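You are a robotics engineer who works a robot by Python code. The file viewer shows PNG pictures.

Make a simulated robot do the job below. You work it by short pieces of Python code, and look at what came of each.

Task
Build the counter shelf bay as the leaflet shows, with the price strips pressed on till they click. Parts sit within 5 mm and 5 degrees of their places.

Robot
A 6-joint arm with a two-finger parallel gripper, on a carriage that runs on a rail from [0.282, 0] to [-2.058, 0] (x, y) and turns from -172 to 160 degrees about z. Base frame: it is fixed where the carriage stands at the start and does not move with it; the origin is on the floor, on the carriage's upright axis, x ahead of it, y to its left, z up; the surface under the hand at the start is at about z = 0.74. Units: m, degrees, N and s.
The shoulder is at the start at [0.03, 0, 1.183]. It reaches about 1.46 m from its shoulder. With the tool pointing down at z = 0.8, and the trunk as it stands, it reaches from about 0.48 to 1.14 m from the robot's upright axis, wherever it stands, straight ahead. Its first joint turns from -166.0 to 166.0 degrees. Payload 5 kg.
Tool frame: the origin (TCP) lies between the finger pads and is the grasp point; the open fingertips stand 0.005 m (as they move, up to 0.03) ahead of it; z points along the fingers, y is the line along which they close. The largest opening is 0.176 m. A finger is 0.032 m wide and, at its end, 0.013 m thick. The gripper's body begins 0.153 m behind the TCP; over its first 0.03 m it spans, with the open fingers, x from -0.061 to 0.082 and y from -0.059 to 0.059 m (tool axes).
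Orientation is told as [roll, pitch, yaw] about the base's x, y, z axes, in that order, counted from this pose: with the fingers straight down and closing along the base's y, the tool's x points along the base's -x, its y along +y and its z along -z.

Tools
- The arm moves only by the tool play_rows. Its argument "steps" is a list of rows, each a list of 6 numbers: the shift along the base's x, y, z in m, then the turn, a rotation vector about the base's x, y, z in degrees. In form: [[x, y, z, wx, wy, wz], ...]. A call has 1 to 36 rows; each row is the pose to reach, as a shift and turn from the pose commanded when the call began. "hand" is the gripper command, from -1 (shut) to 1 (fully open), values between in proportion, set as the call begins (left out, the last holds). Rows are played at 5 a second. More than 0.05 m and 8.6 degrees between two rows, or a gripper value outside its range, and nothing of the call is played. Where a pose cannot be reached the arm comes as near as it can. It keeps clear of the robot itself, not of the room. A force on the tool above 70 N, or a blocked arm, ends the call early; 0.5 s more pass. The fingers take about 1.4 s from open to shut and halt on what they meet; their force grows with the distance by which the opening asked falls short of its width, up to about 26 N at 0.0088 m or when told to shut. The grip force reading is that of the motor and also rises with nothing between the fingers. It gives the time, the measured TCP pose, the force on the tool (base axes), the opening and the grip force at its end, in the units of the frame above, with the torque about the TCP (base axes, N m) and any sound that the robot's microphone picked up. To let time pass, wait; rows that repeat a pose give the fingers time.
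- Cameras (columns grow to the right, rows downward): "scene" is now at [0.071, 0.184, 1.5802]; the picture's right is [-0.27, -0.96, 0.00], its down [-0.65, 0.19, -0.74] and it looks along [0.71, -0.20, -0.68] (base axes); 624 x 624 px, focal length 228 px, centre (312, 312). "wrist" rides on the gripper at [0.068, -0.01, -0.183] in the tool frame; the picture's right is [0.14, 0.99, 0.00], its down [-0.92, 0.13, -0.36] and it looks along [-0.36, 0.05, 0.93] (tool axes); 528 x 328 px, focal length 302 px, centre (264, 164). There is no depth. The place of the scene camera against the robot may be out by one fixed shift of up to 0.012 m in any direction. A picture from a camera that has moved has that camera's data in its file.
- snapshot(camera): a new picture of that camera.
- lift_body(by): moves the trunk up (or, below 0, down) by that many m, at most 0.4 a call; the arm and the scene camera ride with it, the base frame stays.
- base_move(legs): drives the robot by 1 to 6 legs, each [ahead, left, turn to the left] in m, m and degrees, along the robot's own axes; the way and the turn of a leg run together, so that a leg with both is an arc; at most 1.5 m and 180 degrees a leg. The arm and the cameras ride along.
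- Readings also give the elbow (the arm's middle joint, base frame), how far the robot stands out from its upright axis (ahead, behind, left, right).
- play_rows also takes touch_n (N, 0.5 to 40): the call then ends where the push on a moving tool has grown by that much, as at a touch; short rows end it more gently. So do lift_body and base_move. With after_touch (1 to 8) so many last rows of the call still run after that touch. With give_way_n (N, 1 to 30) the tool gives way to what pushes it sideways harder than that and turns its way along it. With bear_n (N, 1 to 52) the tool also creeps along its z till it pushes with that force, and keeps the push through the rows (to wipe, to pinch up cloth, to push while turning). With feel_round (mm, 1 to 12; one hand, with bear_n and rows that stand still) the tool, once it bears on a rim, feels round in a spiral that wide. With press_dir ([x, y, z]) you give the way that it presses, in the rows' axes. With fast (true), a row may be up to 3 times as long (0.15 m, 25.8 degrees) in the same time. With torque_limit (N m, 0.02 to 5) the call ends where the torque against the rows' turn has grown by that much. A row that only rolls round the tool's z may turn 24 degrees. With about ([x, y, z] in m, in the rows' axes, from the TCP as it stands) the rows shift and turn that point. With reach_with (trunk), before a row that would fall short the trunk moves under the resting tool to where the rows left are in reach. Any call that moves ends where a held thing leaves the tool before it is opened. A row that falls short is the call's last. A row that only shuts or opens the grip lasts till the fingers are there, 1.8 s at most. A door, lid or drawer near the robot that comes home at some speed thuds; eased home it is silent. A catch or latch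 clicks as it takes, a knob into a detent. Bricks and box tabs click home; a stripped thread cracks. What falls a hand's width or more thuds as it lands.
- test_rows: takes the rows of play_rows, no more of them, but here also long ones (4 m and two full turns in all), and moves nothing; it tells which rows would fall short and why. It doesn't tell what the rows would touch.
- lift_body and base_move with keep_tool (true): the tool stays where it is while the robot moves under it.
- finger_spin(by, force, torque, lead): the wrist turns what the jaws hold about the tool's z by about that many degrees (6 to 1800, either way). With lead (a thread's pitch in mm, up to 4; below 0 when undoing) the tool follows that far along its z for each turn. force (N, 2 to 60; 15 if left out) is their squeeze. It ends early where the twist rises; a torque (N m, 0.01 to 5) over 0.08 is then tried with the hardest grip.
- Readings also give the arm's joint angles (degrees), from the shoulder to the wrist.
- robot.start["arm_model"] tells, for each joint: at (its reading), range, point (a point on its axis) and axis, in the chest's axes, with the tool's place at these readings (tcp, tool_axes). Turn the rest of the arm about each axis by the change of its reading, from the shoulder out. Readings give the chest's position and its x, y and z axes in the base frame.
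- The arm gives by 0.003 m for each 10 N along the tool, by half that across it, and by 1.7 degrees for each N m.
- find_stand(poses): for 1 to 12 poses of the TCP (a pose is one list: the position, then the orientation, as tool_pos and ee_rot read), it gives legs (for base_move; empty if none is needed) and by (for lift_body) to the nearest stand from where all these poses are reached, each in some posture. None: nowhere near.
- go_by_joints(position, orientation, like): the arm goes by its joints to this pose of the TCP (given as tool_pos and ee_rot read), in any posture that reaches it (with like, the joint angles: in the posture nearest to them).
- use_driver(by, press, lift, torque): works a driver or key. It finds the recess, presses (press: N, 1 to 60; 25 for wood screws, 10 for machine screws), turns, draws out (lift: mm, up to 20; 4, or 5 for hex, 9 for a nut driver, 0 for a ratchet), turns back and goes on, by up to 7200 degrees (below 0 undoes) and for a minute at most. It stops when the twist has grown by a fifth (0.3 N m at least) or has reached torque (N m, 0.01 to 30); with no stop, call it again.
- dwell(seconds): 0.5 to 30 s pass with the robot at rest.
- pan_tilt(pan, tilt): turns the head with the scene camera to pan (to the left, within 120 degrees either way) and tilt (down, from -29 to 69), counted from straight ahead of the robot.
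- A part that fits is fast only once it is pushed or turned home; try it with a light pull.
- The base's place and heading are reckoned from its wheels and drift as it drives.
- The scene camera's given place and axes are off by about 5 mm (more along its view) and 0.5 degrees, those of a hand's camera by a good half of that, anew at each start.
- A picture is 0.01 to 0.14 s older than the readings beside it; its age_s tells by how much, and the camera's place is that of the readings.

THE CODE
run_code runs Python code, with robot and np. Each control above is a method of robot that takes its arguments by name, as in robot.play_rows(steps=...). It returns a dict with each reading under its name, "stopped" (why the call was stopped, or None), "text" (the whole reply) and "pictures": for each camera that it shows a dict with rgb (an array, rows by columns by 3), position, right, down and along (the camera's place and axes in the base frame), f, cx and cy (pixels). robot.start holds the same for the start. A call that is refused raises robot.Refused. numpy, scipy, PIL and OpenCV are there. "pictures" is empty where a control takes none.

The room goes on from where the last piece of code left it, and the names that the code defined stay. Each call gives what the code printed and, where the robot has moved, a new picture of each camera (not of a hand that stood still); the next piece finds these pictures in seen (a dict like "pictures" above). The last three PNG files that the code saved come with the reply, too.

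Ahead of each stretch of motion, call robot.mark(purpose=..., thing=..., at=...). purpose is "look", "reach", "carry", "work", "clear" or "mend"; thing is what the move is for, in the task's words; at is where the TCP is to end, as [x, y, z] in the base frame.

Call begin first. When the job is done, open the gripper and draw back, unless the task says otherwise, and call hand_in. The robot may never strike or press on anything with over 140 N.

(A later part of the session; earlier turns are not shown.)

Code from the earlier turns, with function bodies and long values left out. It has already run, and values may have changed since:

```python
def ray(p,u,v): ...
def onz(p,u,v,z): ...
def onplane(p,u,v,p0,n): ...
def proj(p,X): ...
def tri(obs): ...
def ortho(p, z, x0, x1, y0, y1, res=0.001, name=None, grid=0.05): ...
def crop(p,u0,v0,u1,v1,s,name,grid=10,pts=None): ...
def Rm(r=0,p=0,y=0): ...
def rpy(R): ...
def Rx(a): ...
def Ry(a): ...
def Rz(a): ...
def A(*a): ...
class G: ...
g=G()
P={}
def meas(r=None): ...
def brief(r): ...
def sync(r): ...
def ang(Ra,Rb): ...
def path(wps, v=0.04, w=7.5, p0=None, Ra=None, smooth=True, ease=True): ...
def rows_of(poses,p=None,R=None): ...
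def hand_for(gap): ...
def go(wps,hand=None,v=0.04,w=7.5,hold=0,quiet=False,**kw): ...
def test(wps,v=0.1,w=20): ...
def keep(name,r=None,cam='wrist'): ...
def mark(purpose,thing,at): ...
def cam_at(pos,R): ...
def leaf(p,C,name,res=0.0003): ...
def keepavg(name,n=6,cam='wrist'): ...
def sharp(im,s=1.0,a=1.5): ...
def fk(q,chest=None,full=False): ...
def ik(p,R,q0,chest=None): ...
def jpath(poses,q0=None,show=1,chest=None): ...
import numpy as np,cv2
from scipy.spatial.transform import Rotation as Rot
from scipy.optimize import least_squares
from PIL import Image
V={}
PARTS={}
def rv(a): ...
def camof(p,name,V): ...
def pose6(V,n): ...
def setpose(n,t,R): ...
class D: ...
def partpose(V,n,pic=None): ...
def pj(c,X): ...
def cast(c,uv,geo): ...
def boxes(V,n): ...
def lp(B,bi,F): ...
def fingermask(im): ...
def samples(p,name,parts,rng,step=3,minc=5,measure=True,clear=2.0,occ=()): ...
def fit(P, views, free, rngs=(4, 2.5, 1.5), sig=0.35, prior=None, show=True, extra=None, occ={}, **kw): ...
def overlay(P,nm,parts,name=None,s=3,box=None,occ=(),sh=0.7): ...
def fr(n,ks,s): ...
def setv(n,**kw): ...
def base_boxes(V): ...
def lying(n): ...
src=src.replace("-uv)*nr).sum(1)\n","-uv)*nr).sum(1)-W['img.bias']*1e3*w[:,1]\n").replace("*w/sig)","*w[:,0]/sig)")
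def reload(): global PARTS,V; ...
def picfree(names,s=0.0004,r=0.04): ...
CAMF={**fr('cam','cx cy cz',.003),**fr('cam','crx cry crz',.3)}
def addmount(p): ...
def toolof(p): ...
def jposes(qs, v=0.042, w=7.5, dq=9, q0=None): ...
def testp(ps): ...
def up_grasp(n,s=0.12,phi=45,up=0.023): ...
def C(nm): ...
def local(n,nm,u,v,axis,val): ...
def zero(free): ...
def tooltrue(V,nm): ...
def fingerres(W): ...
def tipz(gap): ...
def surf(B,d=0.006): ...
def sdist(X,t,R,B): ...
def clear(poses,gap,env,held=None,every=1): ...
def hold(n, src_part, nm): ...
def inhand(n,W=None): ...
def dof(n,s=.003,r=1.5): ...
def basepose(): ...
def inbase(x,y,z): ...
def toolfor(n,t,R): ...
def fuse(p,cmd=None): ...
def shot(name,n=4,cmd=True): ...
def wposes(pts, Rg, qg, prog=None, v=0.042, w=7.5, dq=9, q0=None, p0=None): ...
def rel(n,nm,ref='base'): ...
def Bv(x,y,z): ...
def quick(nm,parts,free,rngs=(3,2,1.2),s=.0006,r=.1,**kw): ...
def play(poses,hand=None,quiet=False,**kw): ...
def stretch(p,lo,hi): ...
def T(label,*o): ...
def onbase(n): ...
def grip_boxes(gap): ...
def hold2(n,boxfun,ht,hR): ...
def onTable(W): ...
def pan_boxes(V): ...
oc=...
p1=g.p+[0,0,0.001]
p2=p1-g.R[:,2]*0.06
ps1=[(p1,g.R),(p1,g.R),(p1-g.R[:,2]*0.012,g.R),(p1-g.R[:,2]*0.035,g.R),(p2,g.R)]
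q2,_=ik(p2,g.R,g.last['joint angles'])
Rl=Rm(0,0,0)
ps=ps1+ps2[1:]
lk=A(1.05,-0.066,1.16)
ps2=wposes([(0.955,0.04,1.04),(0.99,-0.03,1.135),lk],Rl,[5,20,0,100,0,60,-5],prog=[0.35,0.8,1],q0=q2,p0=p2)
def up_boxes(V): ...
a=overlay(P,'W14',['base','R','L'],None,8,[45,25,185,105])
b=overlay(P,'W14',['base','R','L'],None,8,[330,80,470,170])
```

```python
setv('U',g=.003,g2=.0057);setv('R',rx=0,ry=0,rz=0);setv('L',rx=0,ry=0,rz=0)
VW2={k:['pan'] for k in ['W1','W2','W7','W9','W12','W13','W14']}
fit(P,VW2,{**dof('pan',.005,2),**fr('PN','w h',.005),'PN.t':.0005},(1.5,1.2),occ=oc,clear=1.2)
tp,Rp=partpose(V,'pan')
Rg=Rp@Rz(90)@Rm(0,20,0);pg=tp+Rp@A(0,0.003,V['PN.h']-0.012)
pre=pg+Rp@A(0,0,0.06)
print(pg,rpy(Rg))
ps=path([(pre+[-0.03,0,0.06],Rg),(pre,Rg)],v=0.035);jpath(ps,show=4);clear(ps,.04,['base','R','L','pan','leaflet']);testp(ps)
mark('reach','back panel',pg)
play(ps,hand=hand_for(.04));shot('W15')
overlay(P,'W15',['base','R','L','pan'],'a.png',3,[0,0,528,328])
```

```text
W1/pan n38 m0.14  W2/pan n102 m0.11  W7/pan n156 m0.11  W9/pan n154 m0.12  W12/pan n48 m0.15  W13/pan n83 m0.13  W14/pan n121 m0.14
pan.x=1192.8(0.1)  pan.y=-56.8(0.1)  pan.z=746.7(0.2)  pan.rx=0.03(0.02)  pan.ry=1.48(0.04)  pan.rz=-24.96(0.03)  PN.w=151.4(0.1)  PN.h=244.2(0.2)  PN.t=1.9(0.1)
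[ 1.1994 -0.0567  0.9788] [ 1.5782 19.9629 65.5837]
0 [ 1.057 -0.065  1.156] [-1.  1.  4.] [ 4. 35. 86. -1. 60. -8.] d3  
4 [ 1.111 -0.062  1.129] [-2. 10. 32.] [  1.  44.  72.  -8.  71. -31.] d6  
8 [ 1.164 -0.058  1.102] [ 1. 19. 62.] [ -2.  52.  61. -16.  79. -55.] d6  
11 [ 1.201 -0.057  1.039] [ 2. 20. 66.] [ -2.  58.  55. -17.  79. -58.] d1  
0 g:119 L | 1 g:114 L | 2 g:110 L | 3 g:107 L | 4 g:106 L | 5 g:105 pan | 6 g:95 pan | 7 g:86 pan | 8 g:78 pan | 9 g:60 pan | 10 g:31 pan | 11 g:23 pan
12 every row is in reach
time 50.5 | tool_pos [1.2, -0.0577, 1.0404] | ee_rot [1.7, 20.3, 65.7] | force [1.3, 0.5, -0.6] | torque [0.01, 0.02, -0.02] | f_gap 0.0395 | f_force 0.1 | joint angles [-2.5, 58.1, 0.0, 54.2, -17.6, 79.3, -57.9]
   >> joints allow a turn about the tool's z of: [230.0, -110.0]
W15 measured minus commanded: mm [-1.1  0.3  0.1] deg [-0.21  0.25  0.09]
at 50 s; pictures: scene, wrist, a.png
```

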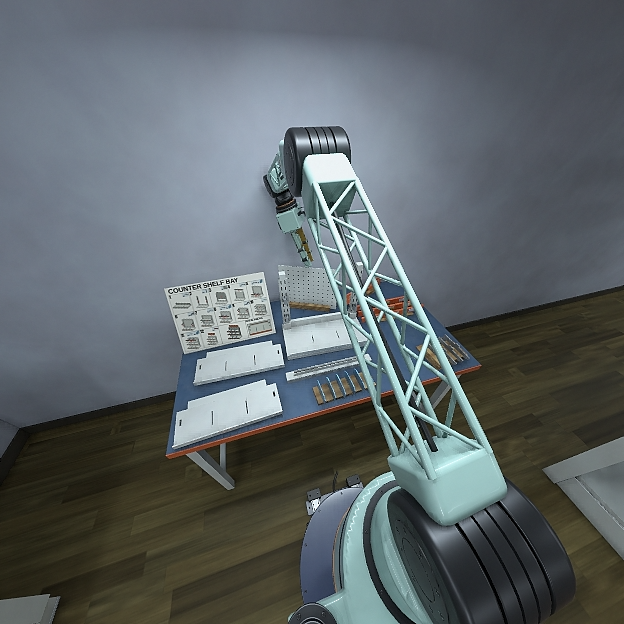

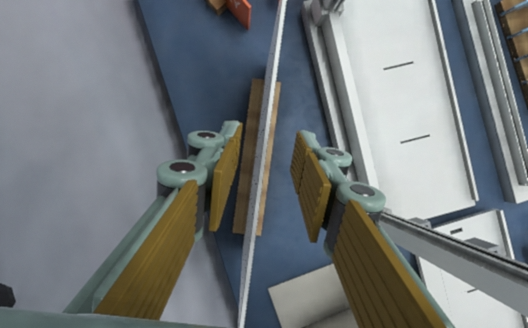

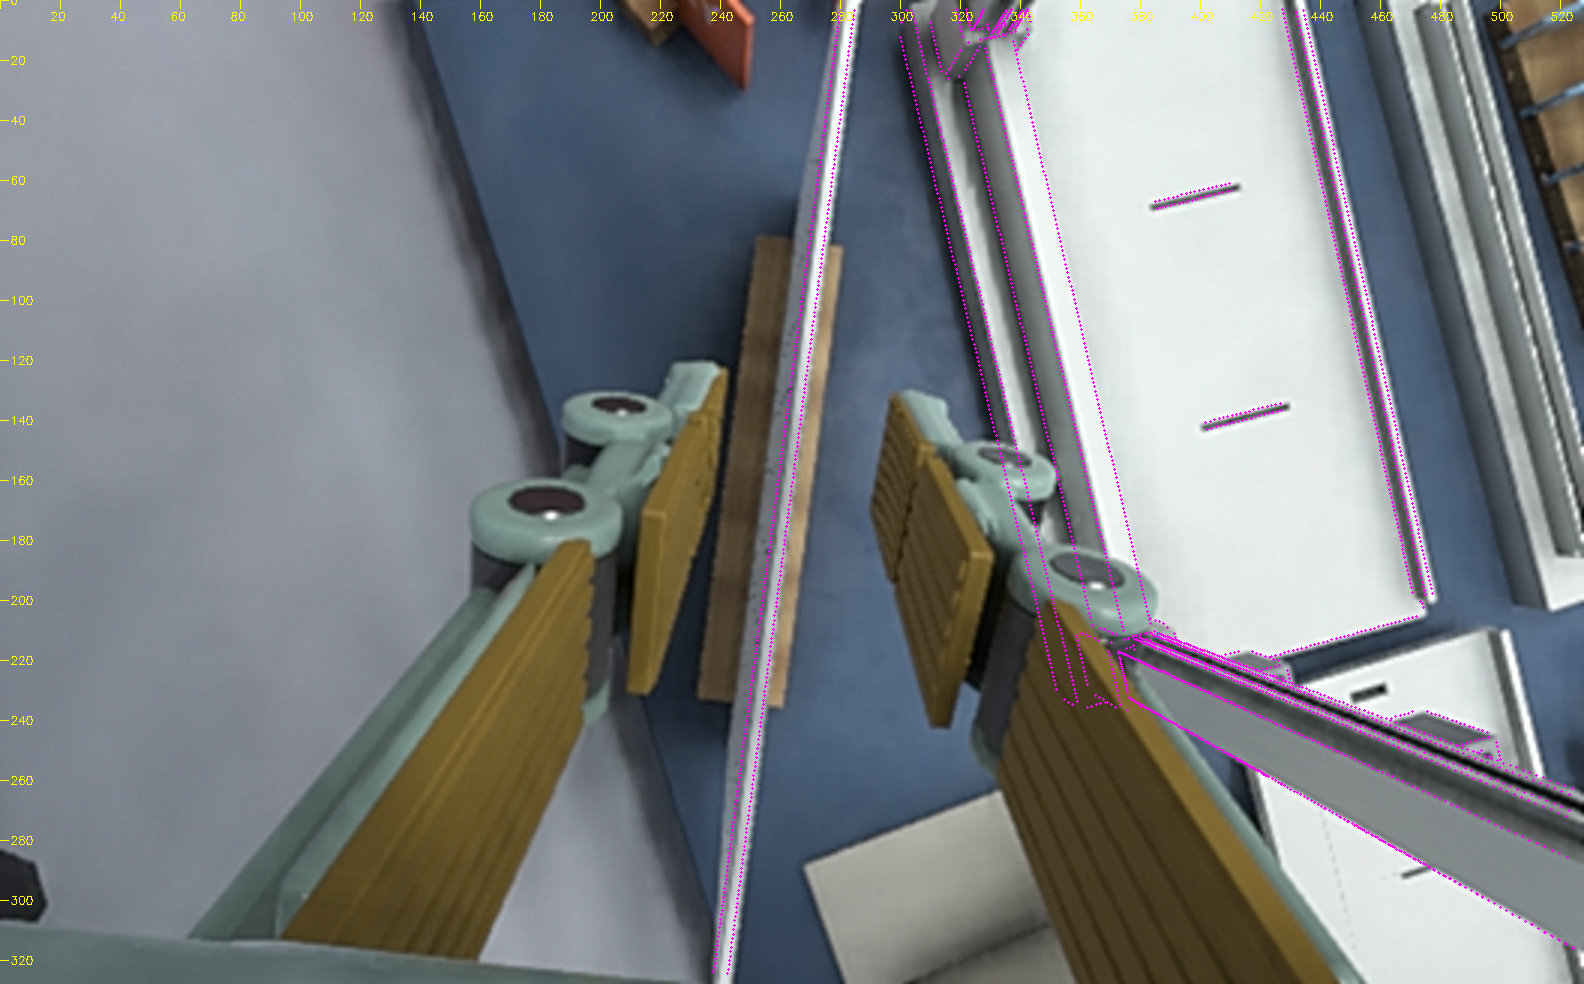

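```python
VG={'W1':['base','pan'],'W2':['base','pan'],'W3':['base'],'W4':['uA','uB'],'W5':['uB'],'W10':['uB'],'W0':['base','uA','uB'],'W6':['base'],'W8':['R','base'],'W9':['R','base','pan'],'W12':['base','pan'],'W13':['base'],'W14':['base','R','L','pan'],'W15':['base','L','pan']}
OC={'W1':['hold'],'W2':['hold'],'W6':['hA5'],'W9':['hold'],'W12':['hold','hB'],'W13':['L'],'W14':['hold'],'W15':['hold','R']}
setv('hB',x=-.0001,y=.0008,z=.0002,rx=.01,ry=.12,rz=.14)
fg={**CAMF,**fr('base','x y z',.003),'base.rz':1,**fr('uA','x y',.003),'uA.rz':1,**fr('uB','x y',.003),'uB.rz':1,**dof('pan'),**fr('PN','w h',.002),'PN.t':.0005,**fr('F','hw L0 W4',.003),**fr('B','xf lh lt',.002),
    **picfree([k for k in VG if k!='W0'],.0006,.08),**fr('W0','dx dy',.004),'W0.dz':.0007,**fr('W0','drx dry',.1),'W0.drz':.2}
fit(P,VG,fg,(2,1.2),show=1,prior=zero(fg),clear=1.5,extra=fingerres,occ=OC)
print({k:round(V[k]*(1e3 if 'dr' not in k else 1),2) for k in fg if k.startswith('W15') or k.startswith('W14')})
rel('pan','W15')
t,R=tooltrue(V,'W15');tp,Rp=partpose(V,'pan');print(Rp.T@(t-tp),np.degrees(Rot.from_matrix((Rp@Rz(90)@Rm(0,20,0))@R.T).as_rotvec()))
overlay(P,'W15',['base','R','L','pan'],'a.png',4,[220,0,528,250])
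```

```text
W1/base n426 m0.08  W1/pan n17 m0.04  W2/base n479 m0.08  W2/pan n41 m0.15  W3/base n514 m0.10  W4/uA n397 m0.08  W4/uB n218 m0.09  W5/uB n466 m0.10  W10/uB n422 m0.10  W0/base n425 m0.11  W0/uA n113 m0.10  W0/uB n108 m0.10  W6/base n253 m0.08  W8/R n361 m0.11  W8/base n293 m0.09  W9/R n367 m0.10  W9/base n298 m0.10  W9/pan n122 m0.13  W12/base n145 m0.08  W12/pan n48 m0.08  W13/base n275 m0.08  W14/base n205 m0.10  W14/R n153 m0.16  W14/L n147 m0.11  W14/pan n121 m0.08  W15/base n481 m0.15  W15/L n180 m0.15  W15/pan n162 m0.07
cam.cx=-1.4(0.2)  cam.cy=1.0(0.2)  cam.cz=-1.3(0.3)  cam.crx=-0.06(0.03)  cam.cry=0.00(0.03)  cam.crz=0.01(0.04)  base.x=1037.2(0.2)  base.y=-74.1(0.2)  base.z=740.1(0.3)  base.rz=-3.33(0.04)  uA.x=653.9(0.3)  uA.y=-301.5(0.3)  uA.rz=-0.98(0.05)  uB.x=640.0(0.3)  uB.y=-421.7(0.3)  uB.rz=3.86(0.05)  pan.x=1192.5(0.3)  pan.y=-56.5(0.3)  pan.z=746.6(0.5)  pan.rx=0.01(0.04)  pan.ry=1.55(0.06)  pan.rz=-24.86(0.04)  PN.w=151.6(0.1)  PN.h=244.6(0.3)  PN.t=1.5(0.0)  F.hw=15.8(0.1)  F.L0=1.2(0.5)  F.W4=25.8(0.8)  B.xf=175.0(0.1)  B.lh=9.5(0.1)  B.lt=4.3(0.1)
{'W14.dx': 0.29, 'W14.dy': -0.17, 'W14.dz': 0.11, 'W14.drx': -0.01, 'W14.dry': 0.04, 'W14.drz': 0.02, 'W15.dx': 0.99, 'W15.dy': -0.56, 'W15.dz': 0.37, 'W15.drx': -0.03, 'W15.dry': -0.01, 'W15.drz': 0.06}
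pan in base mm [154.   26.6   6.4] deg [  0.3    1.53 -21.52]
[0.0001 0.0024 0.2928] [ 0.2499 -0.1739 -0.0456]
at 50 s; pictures: a.png
```

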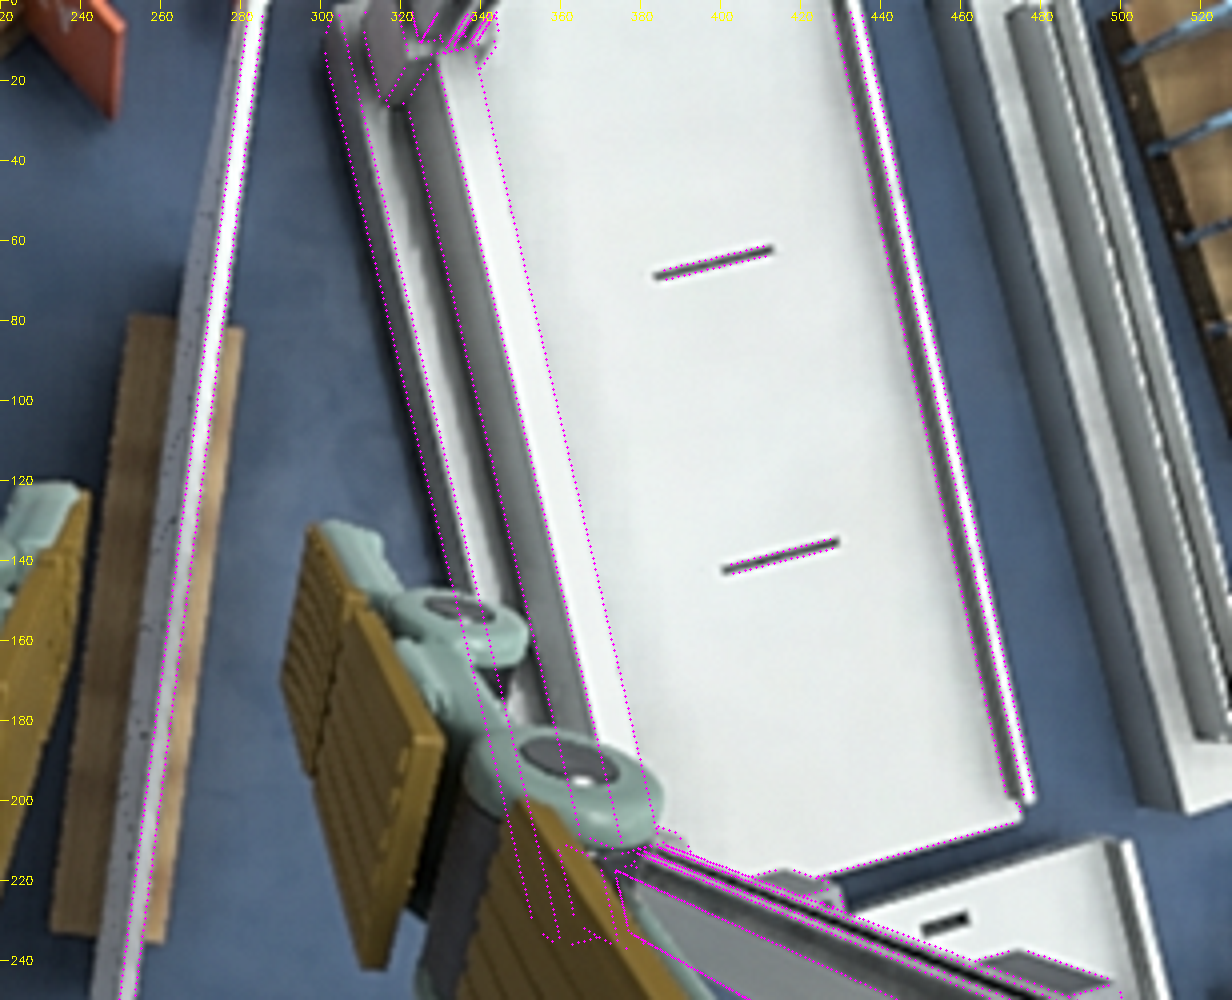

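```python
pg=g.p+Rp@A(0,0,-0.0605)
go([(pg+Rp@A(0,0,.015),None),(pg,None,.015)],v=.03,quiet=True);go([(pg,None)],hand=-1);shot('W16')
quick('W16',['base','L'],{},occ={'W16':['R']})
hold('hP','pan','W16')
tb,Rb=basepose()
goal=toolfor('hP',inbase(0,0,.348),Rb)
p1=g.p+Rp@A(0,0,0.045)
ps=path([(p1,g.R,.02),(A(1.115,-0.065,1.22),goal[1]),(A(1.085,-0.072,goal[0][2]+0.012),goal[1]),(goal[0]+[0,0,.012],goal[1],.025),(goal[0],goal[1],.012)],v=.04,w=5)
jpath(ps,show=3);clear(ps,.004,['base','R','L','hold','leaflet'],('pan',inhand('hP')));testp(ps)
overlay(P,'W16',['hP','base'],'a.png',4,[170,0,420,328])
```

```text
time 52.4 | tool_pos [1.1974, -0.0565, 0.9793] | ee_rot [1.4, 20.2, 65.6] | force [0.1, -0.2, 0.1] | torque [-0.03, 0.0, -0.04] | f_gap 0.0041 | f_force 22.5 | joint angles [-2.5, 60.2, 0.0, 57.1, -18.0, 74.2, -56.2]
   >> mean force: [0.03, -0.22, 0.02]
   >> joints allow a turn about the tool's z of: [220.0, -110.0]
W16 measured minus commanded: mm [-1.4  0.2  0.1] deg [-0.24 -0.04  0.12]
W16/base n610 m0.16  W16/L n341 m0.16
W16.dx=1.4(0.2)  W16.dy=-1.1(0.2)  W16.dz=0.2(0.3)  W16.drx=0.08(0.02)  W16.dry=0.02(0.03)  W16.drz=0.01(0.02)
0 [ 1.2   -0.057  0.989] [ 2. 20. 66.] [ -2.  60.  57. -18.  75. -57.] d1  
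3 [ 1.182 -0.059  1.066] [ 1. 20. 70.] [ -3.  54.  61. -18.  75. -61.] d4  
6 [ 1.136 -0.063  1.171] [ 0. 20. 81.] [ -3.  43.  70. -21.  72. -71.] d3  
9 [ 1.099 -0.069  1.279] [-0. 20. 87.] [ -3.  35.  72. -21.  76. -78.] d3  
12 [ 1.047 -0.072  1.332] [-0. 20. 87.] [ -3.  29.  76. -21.  77. -79.] d4  
14 [ 1.038 -0.072  1.32 ] [-0. 20. 87.] [ -3.  29.  79. -21.  76. -78.] d1  
0 g:129 L h:-13 hold | 1 g:130 L h:6 hold | 2 g:129 L h:28 hold | 3 g:126 L h:63 hold | 4 g:136 L h:67 leaflet | 5 g:142 L h:65 leaflet | 6 g:154 L h:64 leaflet | 7 g:172 L h:66 R | 8 g:193 L h:57 L | 9 g:219 L h:48 L | 10 g:249 L h:38 L | 11 g:262 L h:28 L | 12 g:262 L h:20 L | 13 g:257 L h:13 R | 14 g:253 L h:8 R
15 every row is in reach
at 52 s; pictures: scene, wrist, a.png
```

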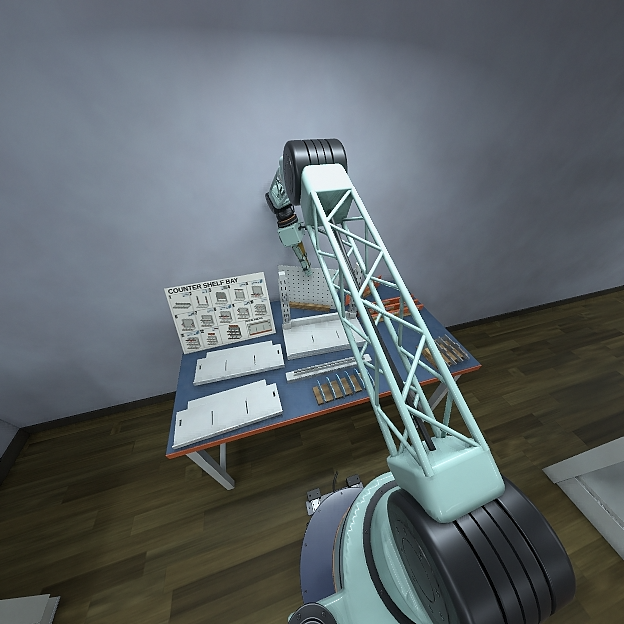

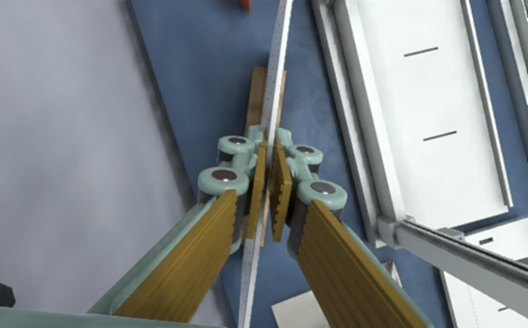

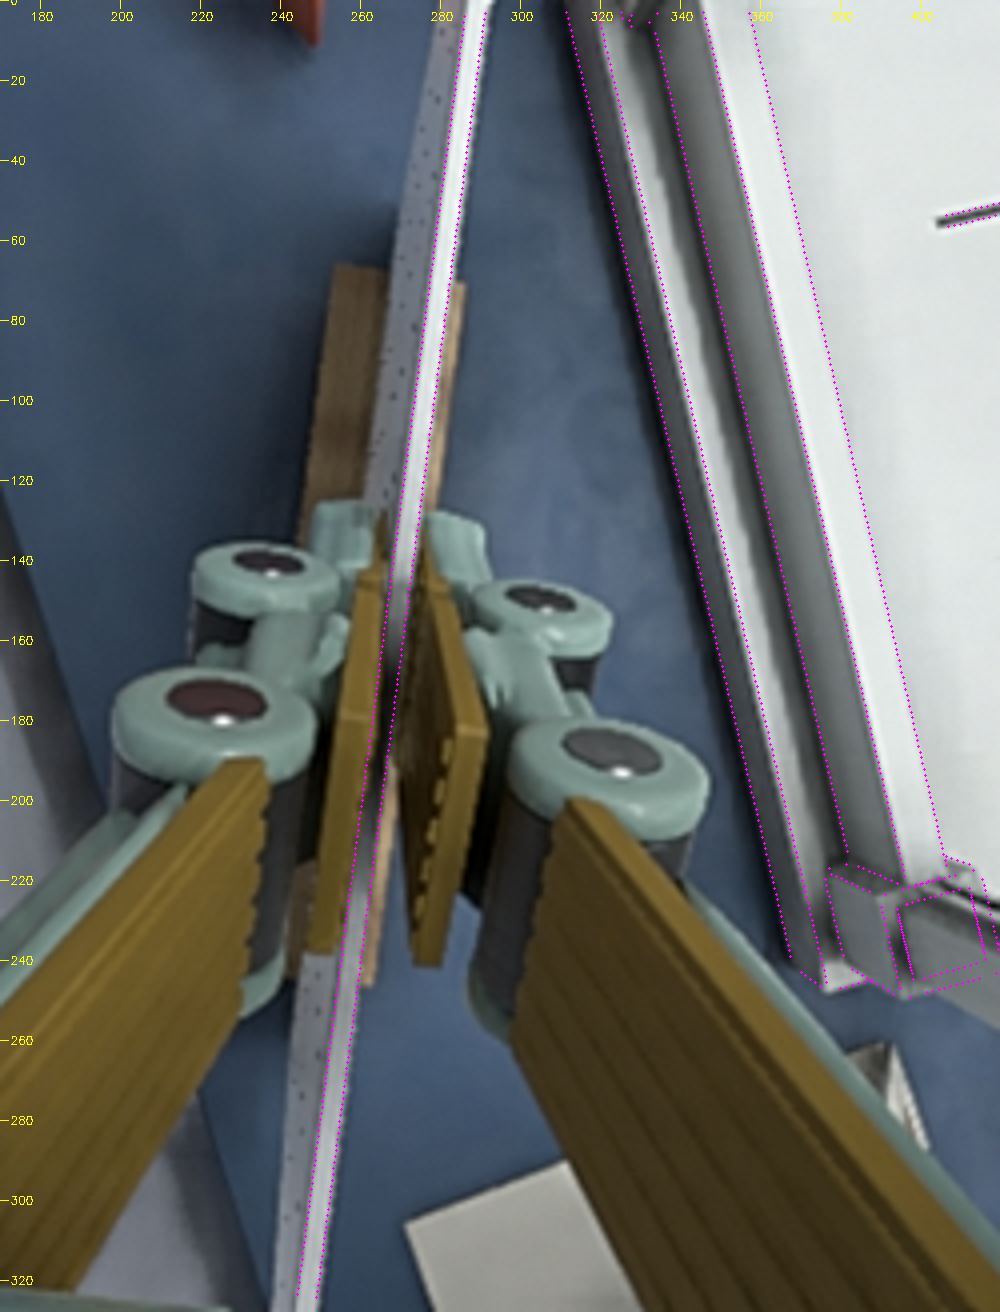

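```python
src=src.replace("uv+nr*0.03,geo","uv+nr*0.003,geo").replace("uv-nr*0.03,geo","uv-nr*0.003,geo");open('fitlib.py','w').write(src);reload()
V['PN.t']=.002
mark('carry','back panel',goal[0]-[0,0,.278])
play(ps+[ps[-1]]);shot('W17')
a=overlay(P,'W17',['hP','base','R','L'],None,8,[235,10,335,130]);b=overlay(P,'W17',['hP','base','R','L'],None,8,[200,208,300,328])
Image.fromarray(np.hstack([a,b])).save('a.png')
```

```text
time 55.8 | tool_pos [1.0366, -0.0731, 1.3205] | ee_rot [0.0, 20.0, 86.6] | force [1.0, -0.3, -2.8] | torque [-0.01, 0.05, 0.0] | f_gap 0.0041 | f_force 21.7 | joint angles [-2.9, 28.7, 0.0, 78.7, -20.5, 75.8, -78.1]
   >> joints allow a turn about the tool's z of: [250.0, -90.0]
W17 measured minus commanded: mm [-1.1 -0.5 -0.3] deg [ 0.14  0.15 -0.05]
at 56 s; pictures: scene, wrist, a.png
```

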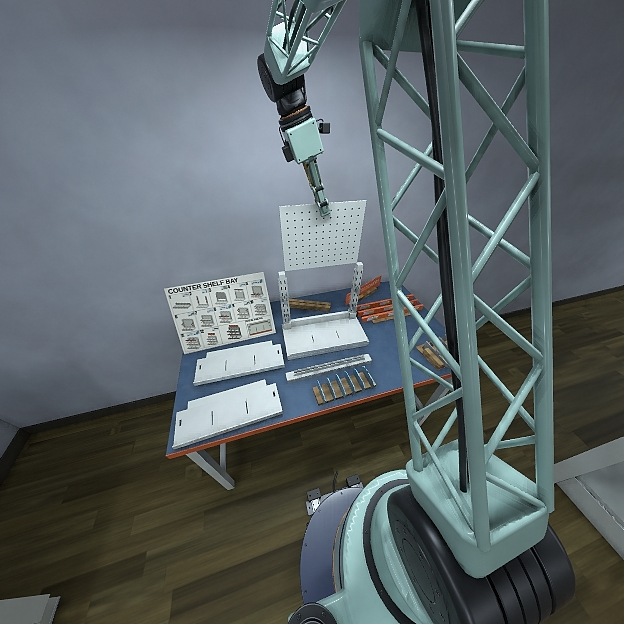

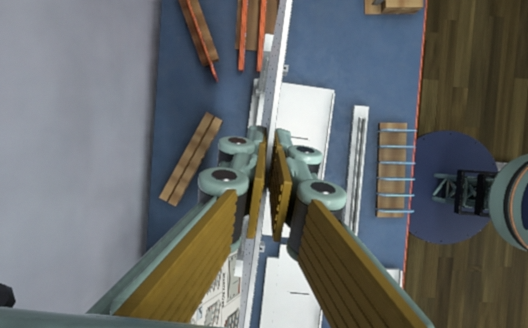

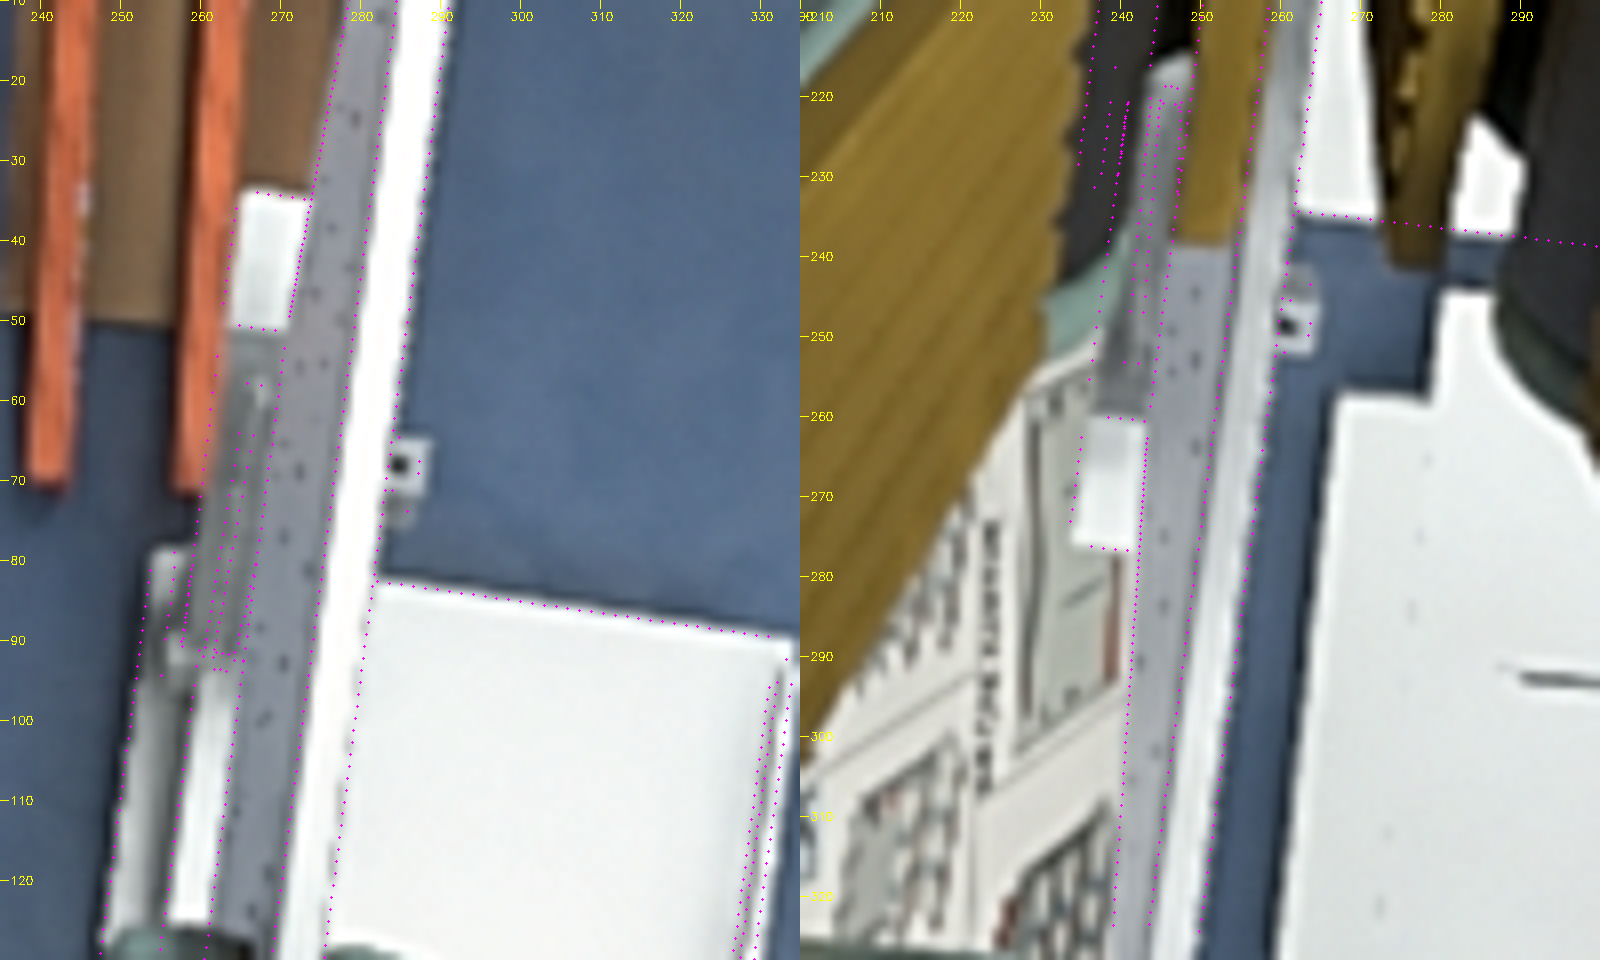

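```python
keepavg('S17',8,'scene')
def handpic(n,nm):
    f=PARTS[n][1];PARTS[n+'s']=(PARTS[n][0],lambda W,pic:f(W,nm))
handpic('hP','W17')
SC={**fr('scam','cx cy cz',.008),**fr('scam','crx cry crz',.5)}
V['S17.dx']=0
src=src.replace("W['img.bias']*1e3","W['img.bias' if P[nm]['f']>280 else 'img.sbias']*1e3");open('fitlib.py','w').write(src);reload();V['img.sbias']=0.
fit(P,{'S17':['base','R','L']},{**SC,'img.sbias':.001},(4,3,2,1.2),clear=1.2,step=2)
f2={**SC,'hP.x':.001,'hP.y':.001,'hP.z':.001,**fr('hP','rx',.1),**fr('hP','ry rz',.4),**picfree(['W17'],.0007,.08)}
fit(P,{'S17':['base','R','L','hPs'],'W17':['hP','base','R','L']},f2,(2,1.2),clear=1.2,step=2,prior=zero(f2),show=2)
rel('hP','W17')
overlay(P,'S17',['hPs','base','R','L'],'a.png',6,[265,190,385,365])
```

```text
S17/base n138 m0.12  S17/R n14 m0.15  S17/L n18 m0.12
scam.cx=2.9(3.8)  scam.cy=6.8(3.9)  scam.cz=-9.8(1.6)  scam.crx=0.16(0.20)  scam.cry=-0.35(0.21)  scam.crz=0.16(0.09)  img.sbias=-0.1(0.1)
S17/base n138 m0.11  S17/R n14 m0.16  S17/L n18 m0.12  S17/hPs n63 m0.12  W17/hP n334 m0.36  W17/base n112 m0.10  W17/R n27 m0.13  W17/L n26 m0.11
scam.cx=2.3(3.4)  scam.cy=13.0(3.5)  scam.cz=-8.5(1.4)  scam.crx=0.47(0.18)  scam.cry=-0.31(0.18)  scam.crz=0.14(0.08)  hP.x=-0.1(0.0)  hP.y=-2.0(0.7)  hP.z=-1.4(0.7)  hP.rx=-0.07(0.09)  hP.ry=-0.22(0.03)  hP.rz=-0.22(0.02)  W17.dx=0.5(0.3)  W17.dy=-0.2(0.4)  W17.dz=0.0(0.3)  W17.drx=0.01(0.03)  W17.dry=-0.09(0.03)  W17.drz=0.00(0.04)
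hP in base mm [  0.2  -2.4 346.3] deg [ 0.07 -0.15 -0.27]
at 56 s; pictures: a.png
```

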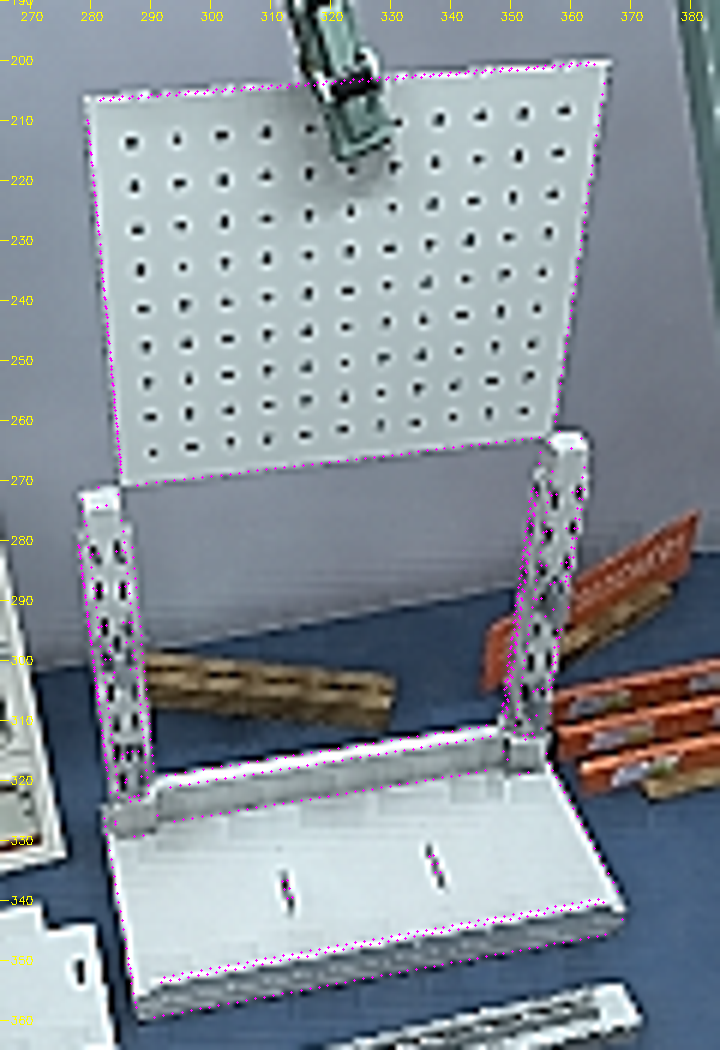

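```python
from scipy import ndimage as ni
def blobs(p,thr=12,s=1.0):
    L=(p['f32'] if 'f32' in p else p['rgb'].astype(np.float32)).mean(2);bg=cv2.medianBlur(L.astype(np.uint8),11).astype(np.float32)
    d=np.maximum(bg-L,0);lab,n=ni.label(d>thr);out=[]
    for i,sl in enumerate(ni.find_objects(lab)):
        if sl[0].stop-sl[0].start>9 or sl[1].stop-sl[1].start>9: continue
        m=ni.binary_dilation(lab==i+1);cy,cx=ni.center_of_mass(d*m);out.append((cx+.5,cy+.5))
    return np.array(out)
pts=[]
for nm in ['W2','W7','W12','W13','W9']:
    for u,v in blobs(P[nm],25):
        X=local('pan',nm,u,v,0,-.002)
        if abs(X[1])<.14 and .04<X[2]<.235 and not P[nm]['fm'][int(v),int(u)]: pts.append(X[1:])
pts=np.array(pts)*1e3
iy=np.round(pts[:,0]/25);print([ (int(k),round(float(np.median(pts[iy==k,0])),1)) for k in np.unique(iy)])
zs=np.sort(pts[:,1]);grp=np.split(zs,np.where(np.diff(zs)>4)[0]+1);print([(len(a),round(float(np.median(a)),1)) for a in grp])
```

```text
[(-6, -137.6), (-5, -127.6), (-4, -102.1), (-3, -76.7), (-2, -50.9), (-1, -25.5), (0, 0.0), (1, 25.6), (2, 51.0), (3, 76.6), (4, 102.1), (5, 127.4)]
[(50, 48.6), (48, 73.1), (2, 83.0), (43, 97.5), (1, 111.8), (48, 122.1), (39, 146.6), (1, 151.7), (38, 171.1), (2, 178.8), (1, 188.0), (39, 195.6), (3, 204.5), (35, 220.1), (1, 229.4)]
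at 56 s; pictures: none, as the robot has not moved
```

```python
HG=np.array([(y*.0255,.0241+k*.0245) for y in range(-5,6) for k in range(9)])
for nm in ['W16','W17']:
    p=P[nm];L=p['f32'].mean(2);c=C(nm)
    # along-face profile: rectified back face
    t,R=partpose(V,'hP',nm)
    ys=np.arange(-.16,.16,.0005);zs=np.arange(0.245,0,-.001)
    X=t+(np.stack(np.broadcast_arrays(.002,ys[None,:],zs[:,None]),-1))@R.T
    uv,_=pj(c,X);im=cv2.remap(p['f32'],(uv[...,0]-.5).astype(np.float32),(uv[...,1]-.5).astype(np.float32),cv2.INTER_CUBIC).mean(2)
    d=ni.median_filter(im,(1,31))-im
    sc=np.zeros((21,13))
    for i,dy in enumerate(np.arange(-10,11)*.0005):
        for j,dz in enumerate(np.arange(-6,7)*.004):
            q=np.c_[(0.245-HG[:,1]-dz)/.001,(HG[:,0]+dy+.16)/.0005];m=(np.abs(HG[:,0])>.06)&(HG[:,1]>.05)&(HG[:,1]<.21)
            sc[i,j]=ni.map_coordinates(d,q[m].T,order=1).clip(-5,25).mean()
    print(nm,np.round(sc.mean(1),1),np.unravel_index(sc.argmax(),sc.shape))
    o=np.clip(128-d*8,0,255).astype(np.uint8);o=cv2.cvtColor(cv2.resize(o,None,fx=2,fy=2),cv2.COLOR_GRAY2RGB)
    for y,z in HG: cv2.circle(o,(int((y+.16)/.0005*2),int((.245-z)/.001*2)),1,(255,0,255),-1)
    Image.fromarray(o).save(nm+'.png')
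```

```text
W16 [0.7 0.7 0.7 0.8 0.8 0.8 0.8 0.8 0.7 0.7 0.7 0.7 0.7 0.7 0.8 0.8 0.7 0.5 0.5 0.4 0.2] (np.int64(14), np.int64(12))
W17 [0.8 0.9 0.9 1.  1.  1.1 1.1 1.1 1.1 1.1 1.1 1.1 1.1 1.2 1.3 1.3 1.2 1.1 1.  0.8 0.7] (np.int64(15), np.int64(12))
at 56 s; pictures: W16.png, W17.png
```

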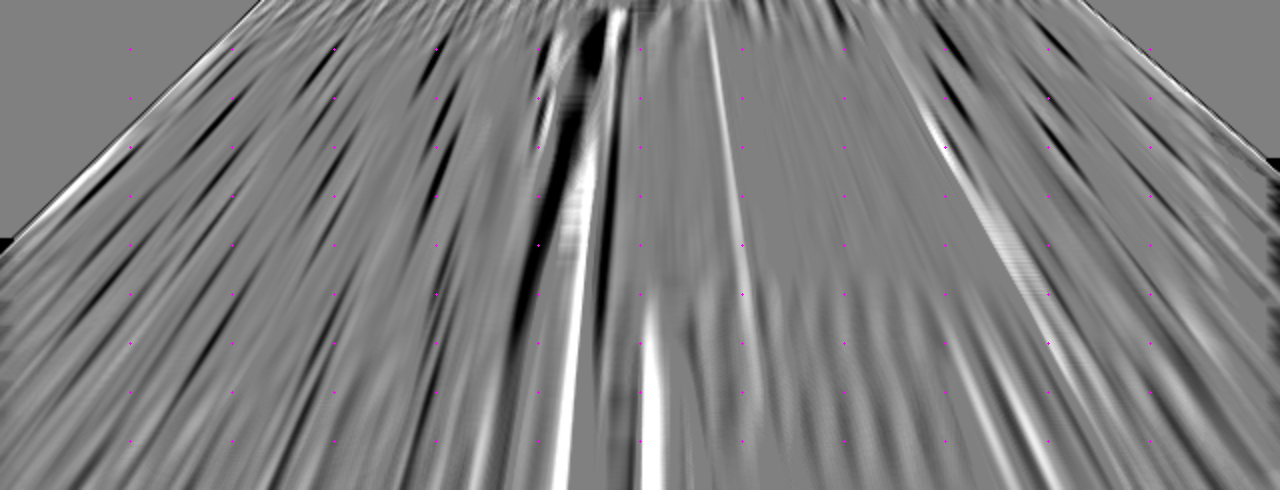

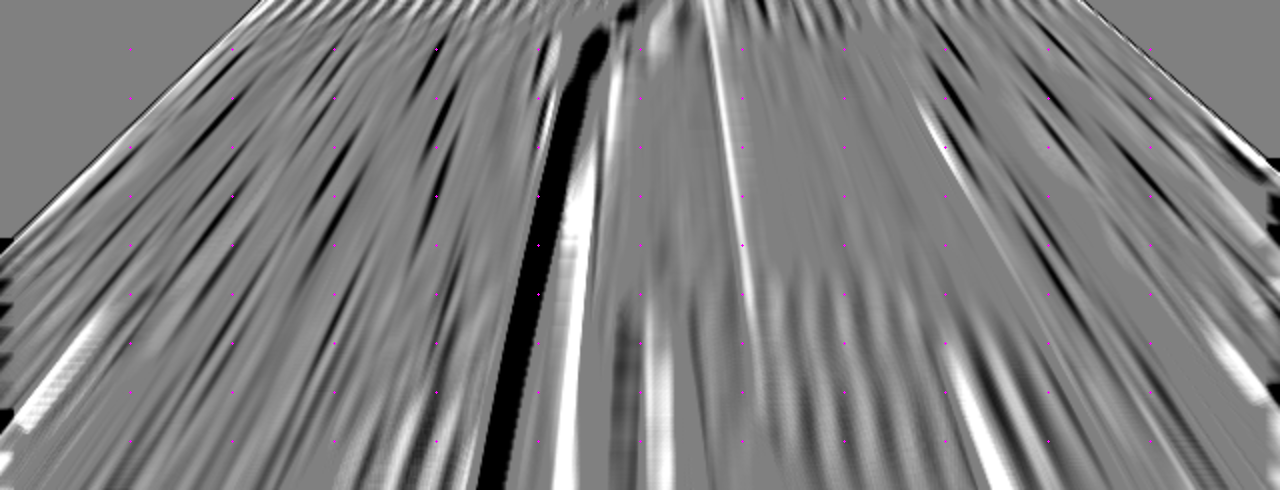

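```python
obs=[]
setv('hP',y=0,z=0,rx=0)
for nm in ['W16','W17']:
    L=P[nm]['f32'].mean(2);t,R=partpose(V,'hP',nm);c=C(nm)
    uv,_=pj(c,t+np.c_[np.full(len(HG),.002),HG]@R.T)
    for k,(u,v) in enumerate(uv):
        if not(6<v<120 or 245<v<318) or HG[k,1]<.06 or HG[k,1]>.21: continue
        others=np.delete(uv,k,0)
        if np.min(np.hypot((others[:,0]-u)*1.5,others[:,1]-v))<4.5: continue
        s=np.arange(-4,4.01,.25);prof=ni.map_coordinates(L,[v+s-.5,u-s*.125-.5],order=3)
        d=prof-np.linspace(prof[:3].mean(),prof[-3:].mean(),len(s));i=d.argmin()
        if d[i]<-5 and 6<i<len(s)-7:
            w=np.maximum(-d+d[i]*.4,0);obs.append((nm,k,v+(w@s)/w.sum()))
def f(x):
    W=dict(V);W.update({'hP.y':x[0]*1e-3,'hP.z':x[1]*1e-3,'hP.rx':x[2]});o=[]
    for nm,k,v in obs:
        t,R=partpose(W,'hP',nm);o.append(pj(C(nm),t+R@A(.002,*HG[k]))[0][1]-v)
    return np.r_[np.array(o)/.4,x[0]/2,x[1]/2,x[2]/.5]
s=least_squares(f,[0,0,0],loss='soft_l1');print(len(obs),s.x,np.sqrt(np.diag(np.linalg.inv(s.jac.T@s.jac))),np.round(s.fun*.4,1))
setv('hP',y=s.x[0]*1e-3,z=s.x[1]*1e-3,rx=s.x[2])
quick('W17',['hP','base','R','L'],{'hP.x':.001,**fr('hP','ry rz',.4),'PN.t':.0005,'img.bias':.0005},rngs=(1.5,1.2));rel('hP','W17')
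```

```text
24 [ 0.5442 -1.2081 -0.1375] [0.3486 0.4832 0.1861] [ 0.   0.2 -1.3  0.5  1.7  0.5 -0.1 -0.9 -0.8  0.7  0.2 -2.5 -0.9  0.1  1.6  0.4  1.9 -0.5 -0.4 -1.4 -0.8  0.4  1.5 -1.   0.1 -0.2 -0.1]
W17/hP n216 m0.14  W17/base n75 m0.07  W17/R n20 m0.13  W17/L n16 m0.12
hP.x=-0.0(0.0)  hP.ry=-0.30(0.03)  hP.rz=-0.00(0.02)  PN.t=1.6(0.0)  img.bias=0.7(0.1)  W17.dx=0.4(0.4)  W17.dy=-0.1(0.4)  W17.dz=-0.1(0.4)  W17.drx=-0.01(0.04)  W17.dry=-0.10(0.03)  W17.drz=0.01(0.05)
hP in base mm [  0.4  -0.1 346.4] deg [-0.   -0.24 -0.05]
at 56 s; pictures: none, as the robot has not moved
```

```python
V['img.bias']=.0007
p0=g.p.copy()
r=go([(p0+Bv(-.2,0.2,-3),None,.004),(p0+Bv(-.2,0.2,-28),None,.005),(p0+Bv(-.2,0.2,-38),None,.0025),(p0+Bv(-.2,0.2,-50),None,.005)],touch_n=4)
print((meas()[0]-p0)*1e3)
```

```text
time 58.9 | tool_pos [1.0365, -0.0715, 1.2697] | ee_rot [-0.1, 20.0, 86.6] | force [-0.7, -0.5, -3.4] | torque [-0.01, 0.02, -0.01] | f_gap 0.0041 | f_force 21.7 | joint angles [-3.0, 29.8, 0.0, 83.1, -21.2, 70.6, -76.0]
   >> joints allow a turn about the tool's z of: [240.0, -90.0]
[ -1.071    0.4822 -50.5602]
at 59 s; pictures: scene, wrist
```

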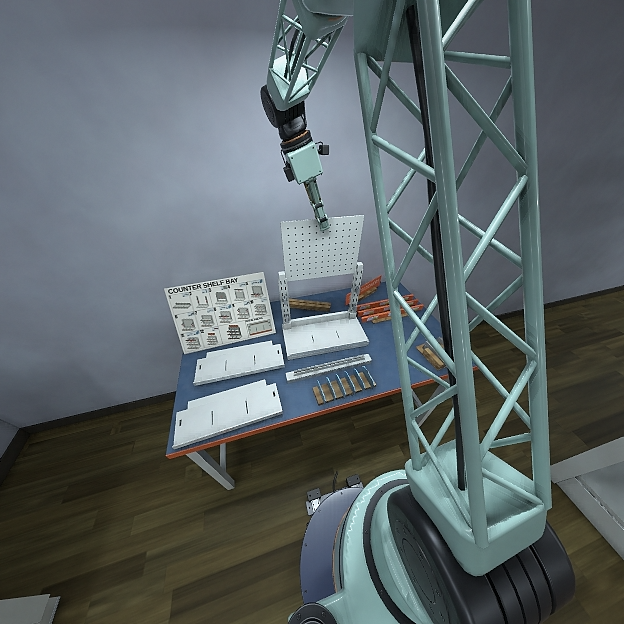

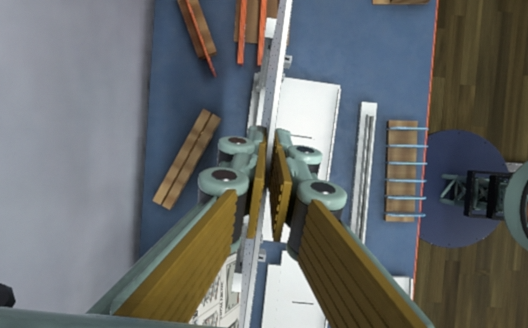

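```python
r=go([(p0+Bv(-.2,0.2,-264),None)],v=.013)
r=go([(p0+Bv(-.2,0.2,-283),None,.003)],touch_n=8)
print((meas()[0]-p0)*1e3)
shot('W18',cmd=False)
quick('W18',['hP','base','R','L'],{'hP.x':.001,**fr('hP','ry rz',.4)},rngs=(2,1.2));rel('hP','W18')
```

```text
time 63.0 | tool_pos [1.0363, -0.0728, 1.0571] | ee_rot [-0.2, 19.8, 86.6] | force [0.1, 0.4, -2.6] | torque [0.0, -0.08, 0.0] | f_gap 0.0041 | f_force 21.9 | joint angles [-3.0, 38.7, 0.0, 95.0, -25.7, 51.4, -66.6]
   >> joints allow a turn about the tool's z of: [240.0, -100.0]
time 65.1 | tool_pos [1.036, -0.0724, 1.044] | ee_rot [-0.1, 20.1, 86.6] | force [1.4, -0.6, -2.7] | torque [0.01, 0.05, 0.01] | f_gap 0.0041 | f_force 22.2 | joint angles [-3.0, 39.5, 0.0, 95.2, -26.3, 50.5, -65.8]
   >> joints allow a turn about the tool's z of: [230.0, -100.0]
   >> stopped in row 8: the force on the tool changed by as much as was asked; the commanded pose now lies on the row's line, as far along as the tool got
[  -1.571    -0.4178 -276.2602]
W18 measured minus commanded: mm [-2.3 -0.1 -0.8] deg [ 0.04  0.13 -0.06]
W18/hP n240 m0.16  W18/base n244 m0.11  W18/R n31 m0.23  W18/L n42 m0.43
hP.x=-0.0(0.0)  hP.ry=-0.20(0.02)  hP.rz=-0.03(0.02)  W18.dx=-0.7(0.4)  W18.dy=0.0(0.4)  W18.dz=-0.5(0.2)  W18.drx=0.03(0.04)  W18.dry=0.01(0.04)  W18.drz=0.07(0.03)
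hP in base mm [-3.   0.4 69.2] deg [-0.08 -0.05 -0.01]
at 65 s; pictures: scene, wrist
```

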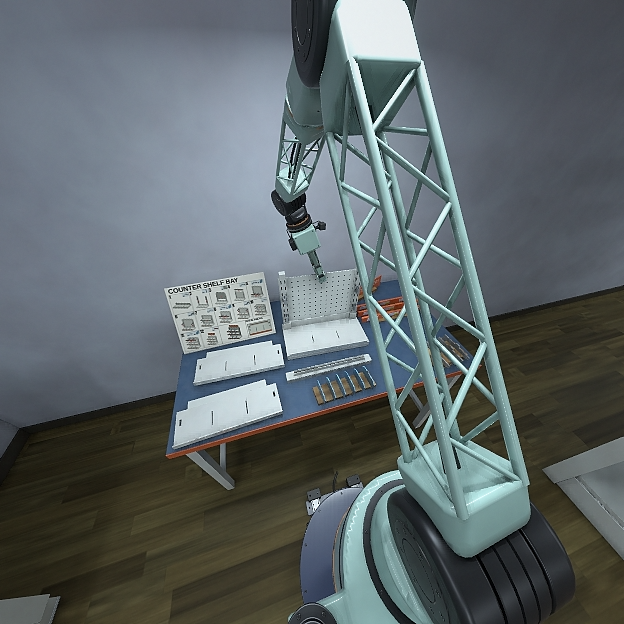

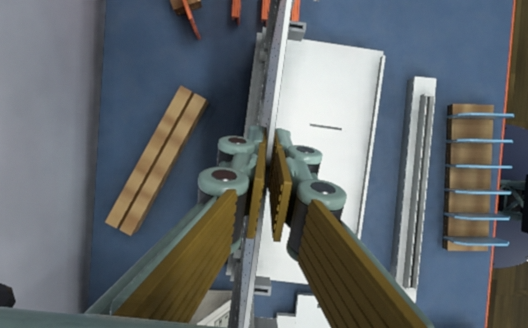

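```python
overlay(P,'W18',['hP','base','R','L'],'a.png',4,[190,0,420,328])
a=crop(P['W18'],245,0,325,70,10,None);b=crop(P['W18'],210,240,290,310,10,None);Image.fromarray(np.hstack([a,b])).save('b.png')
```

```text
at 65 s; pictures: a.png, b.png
```

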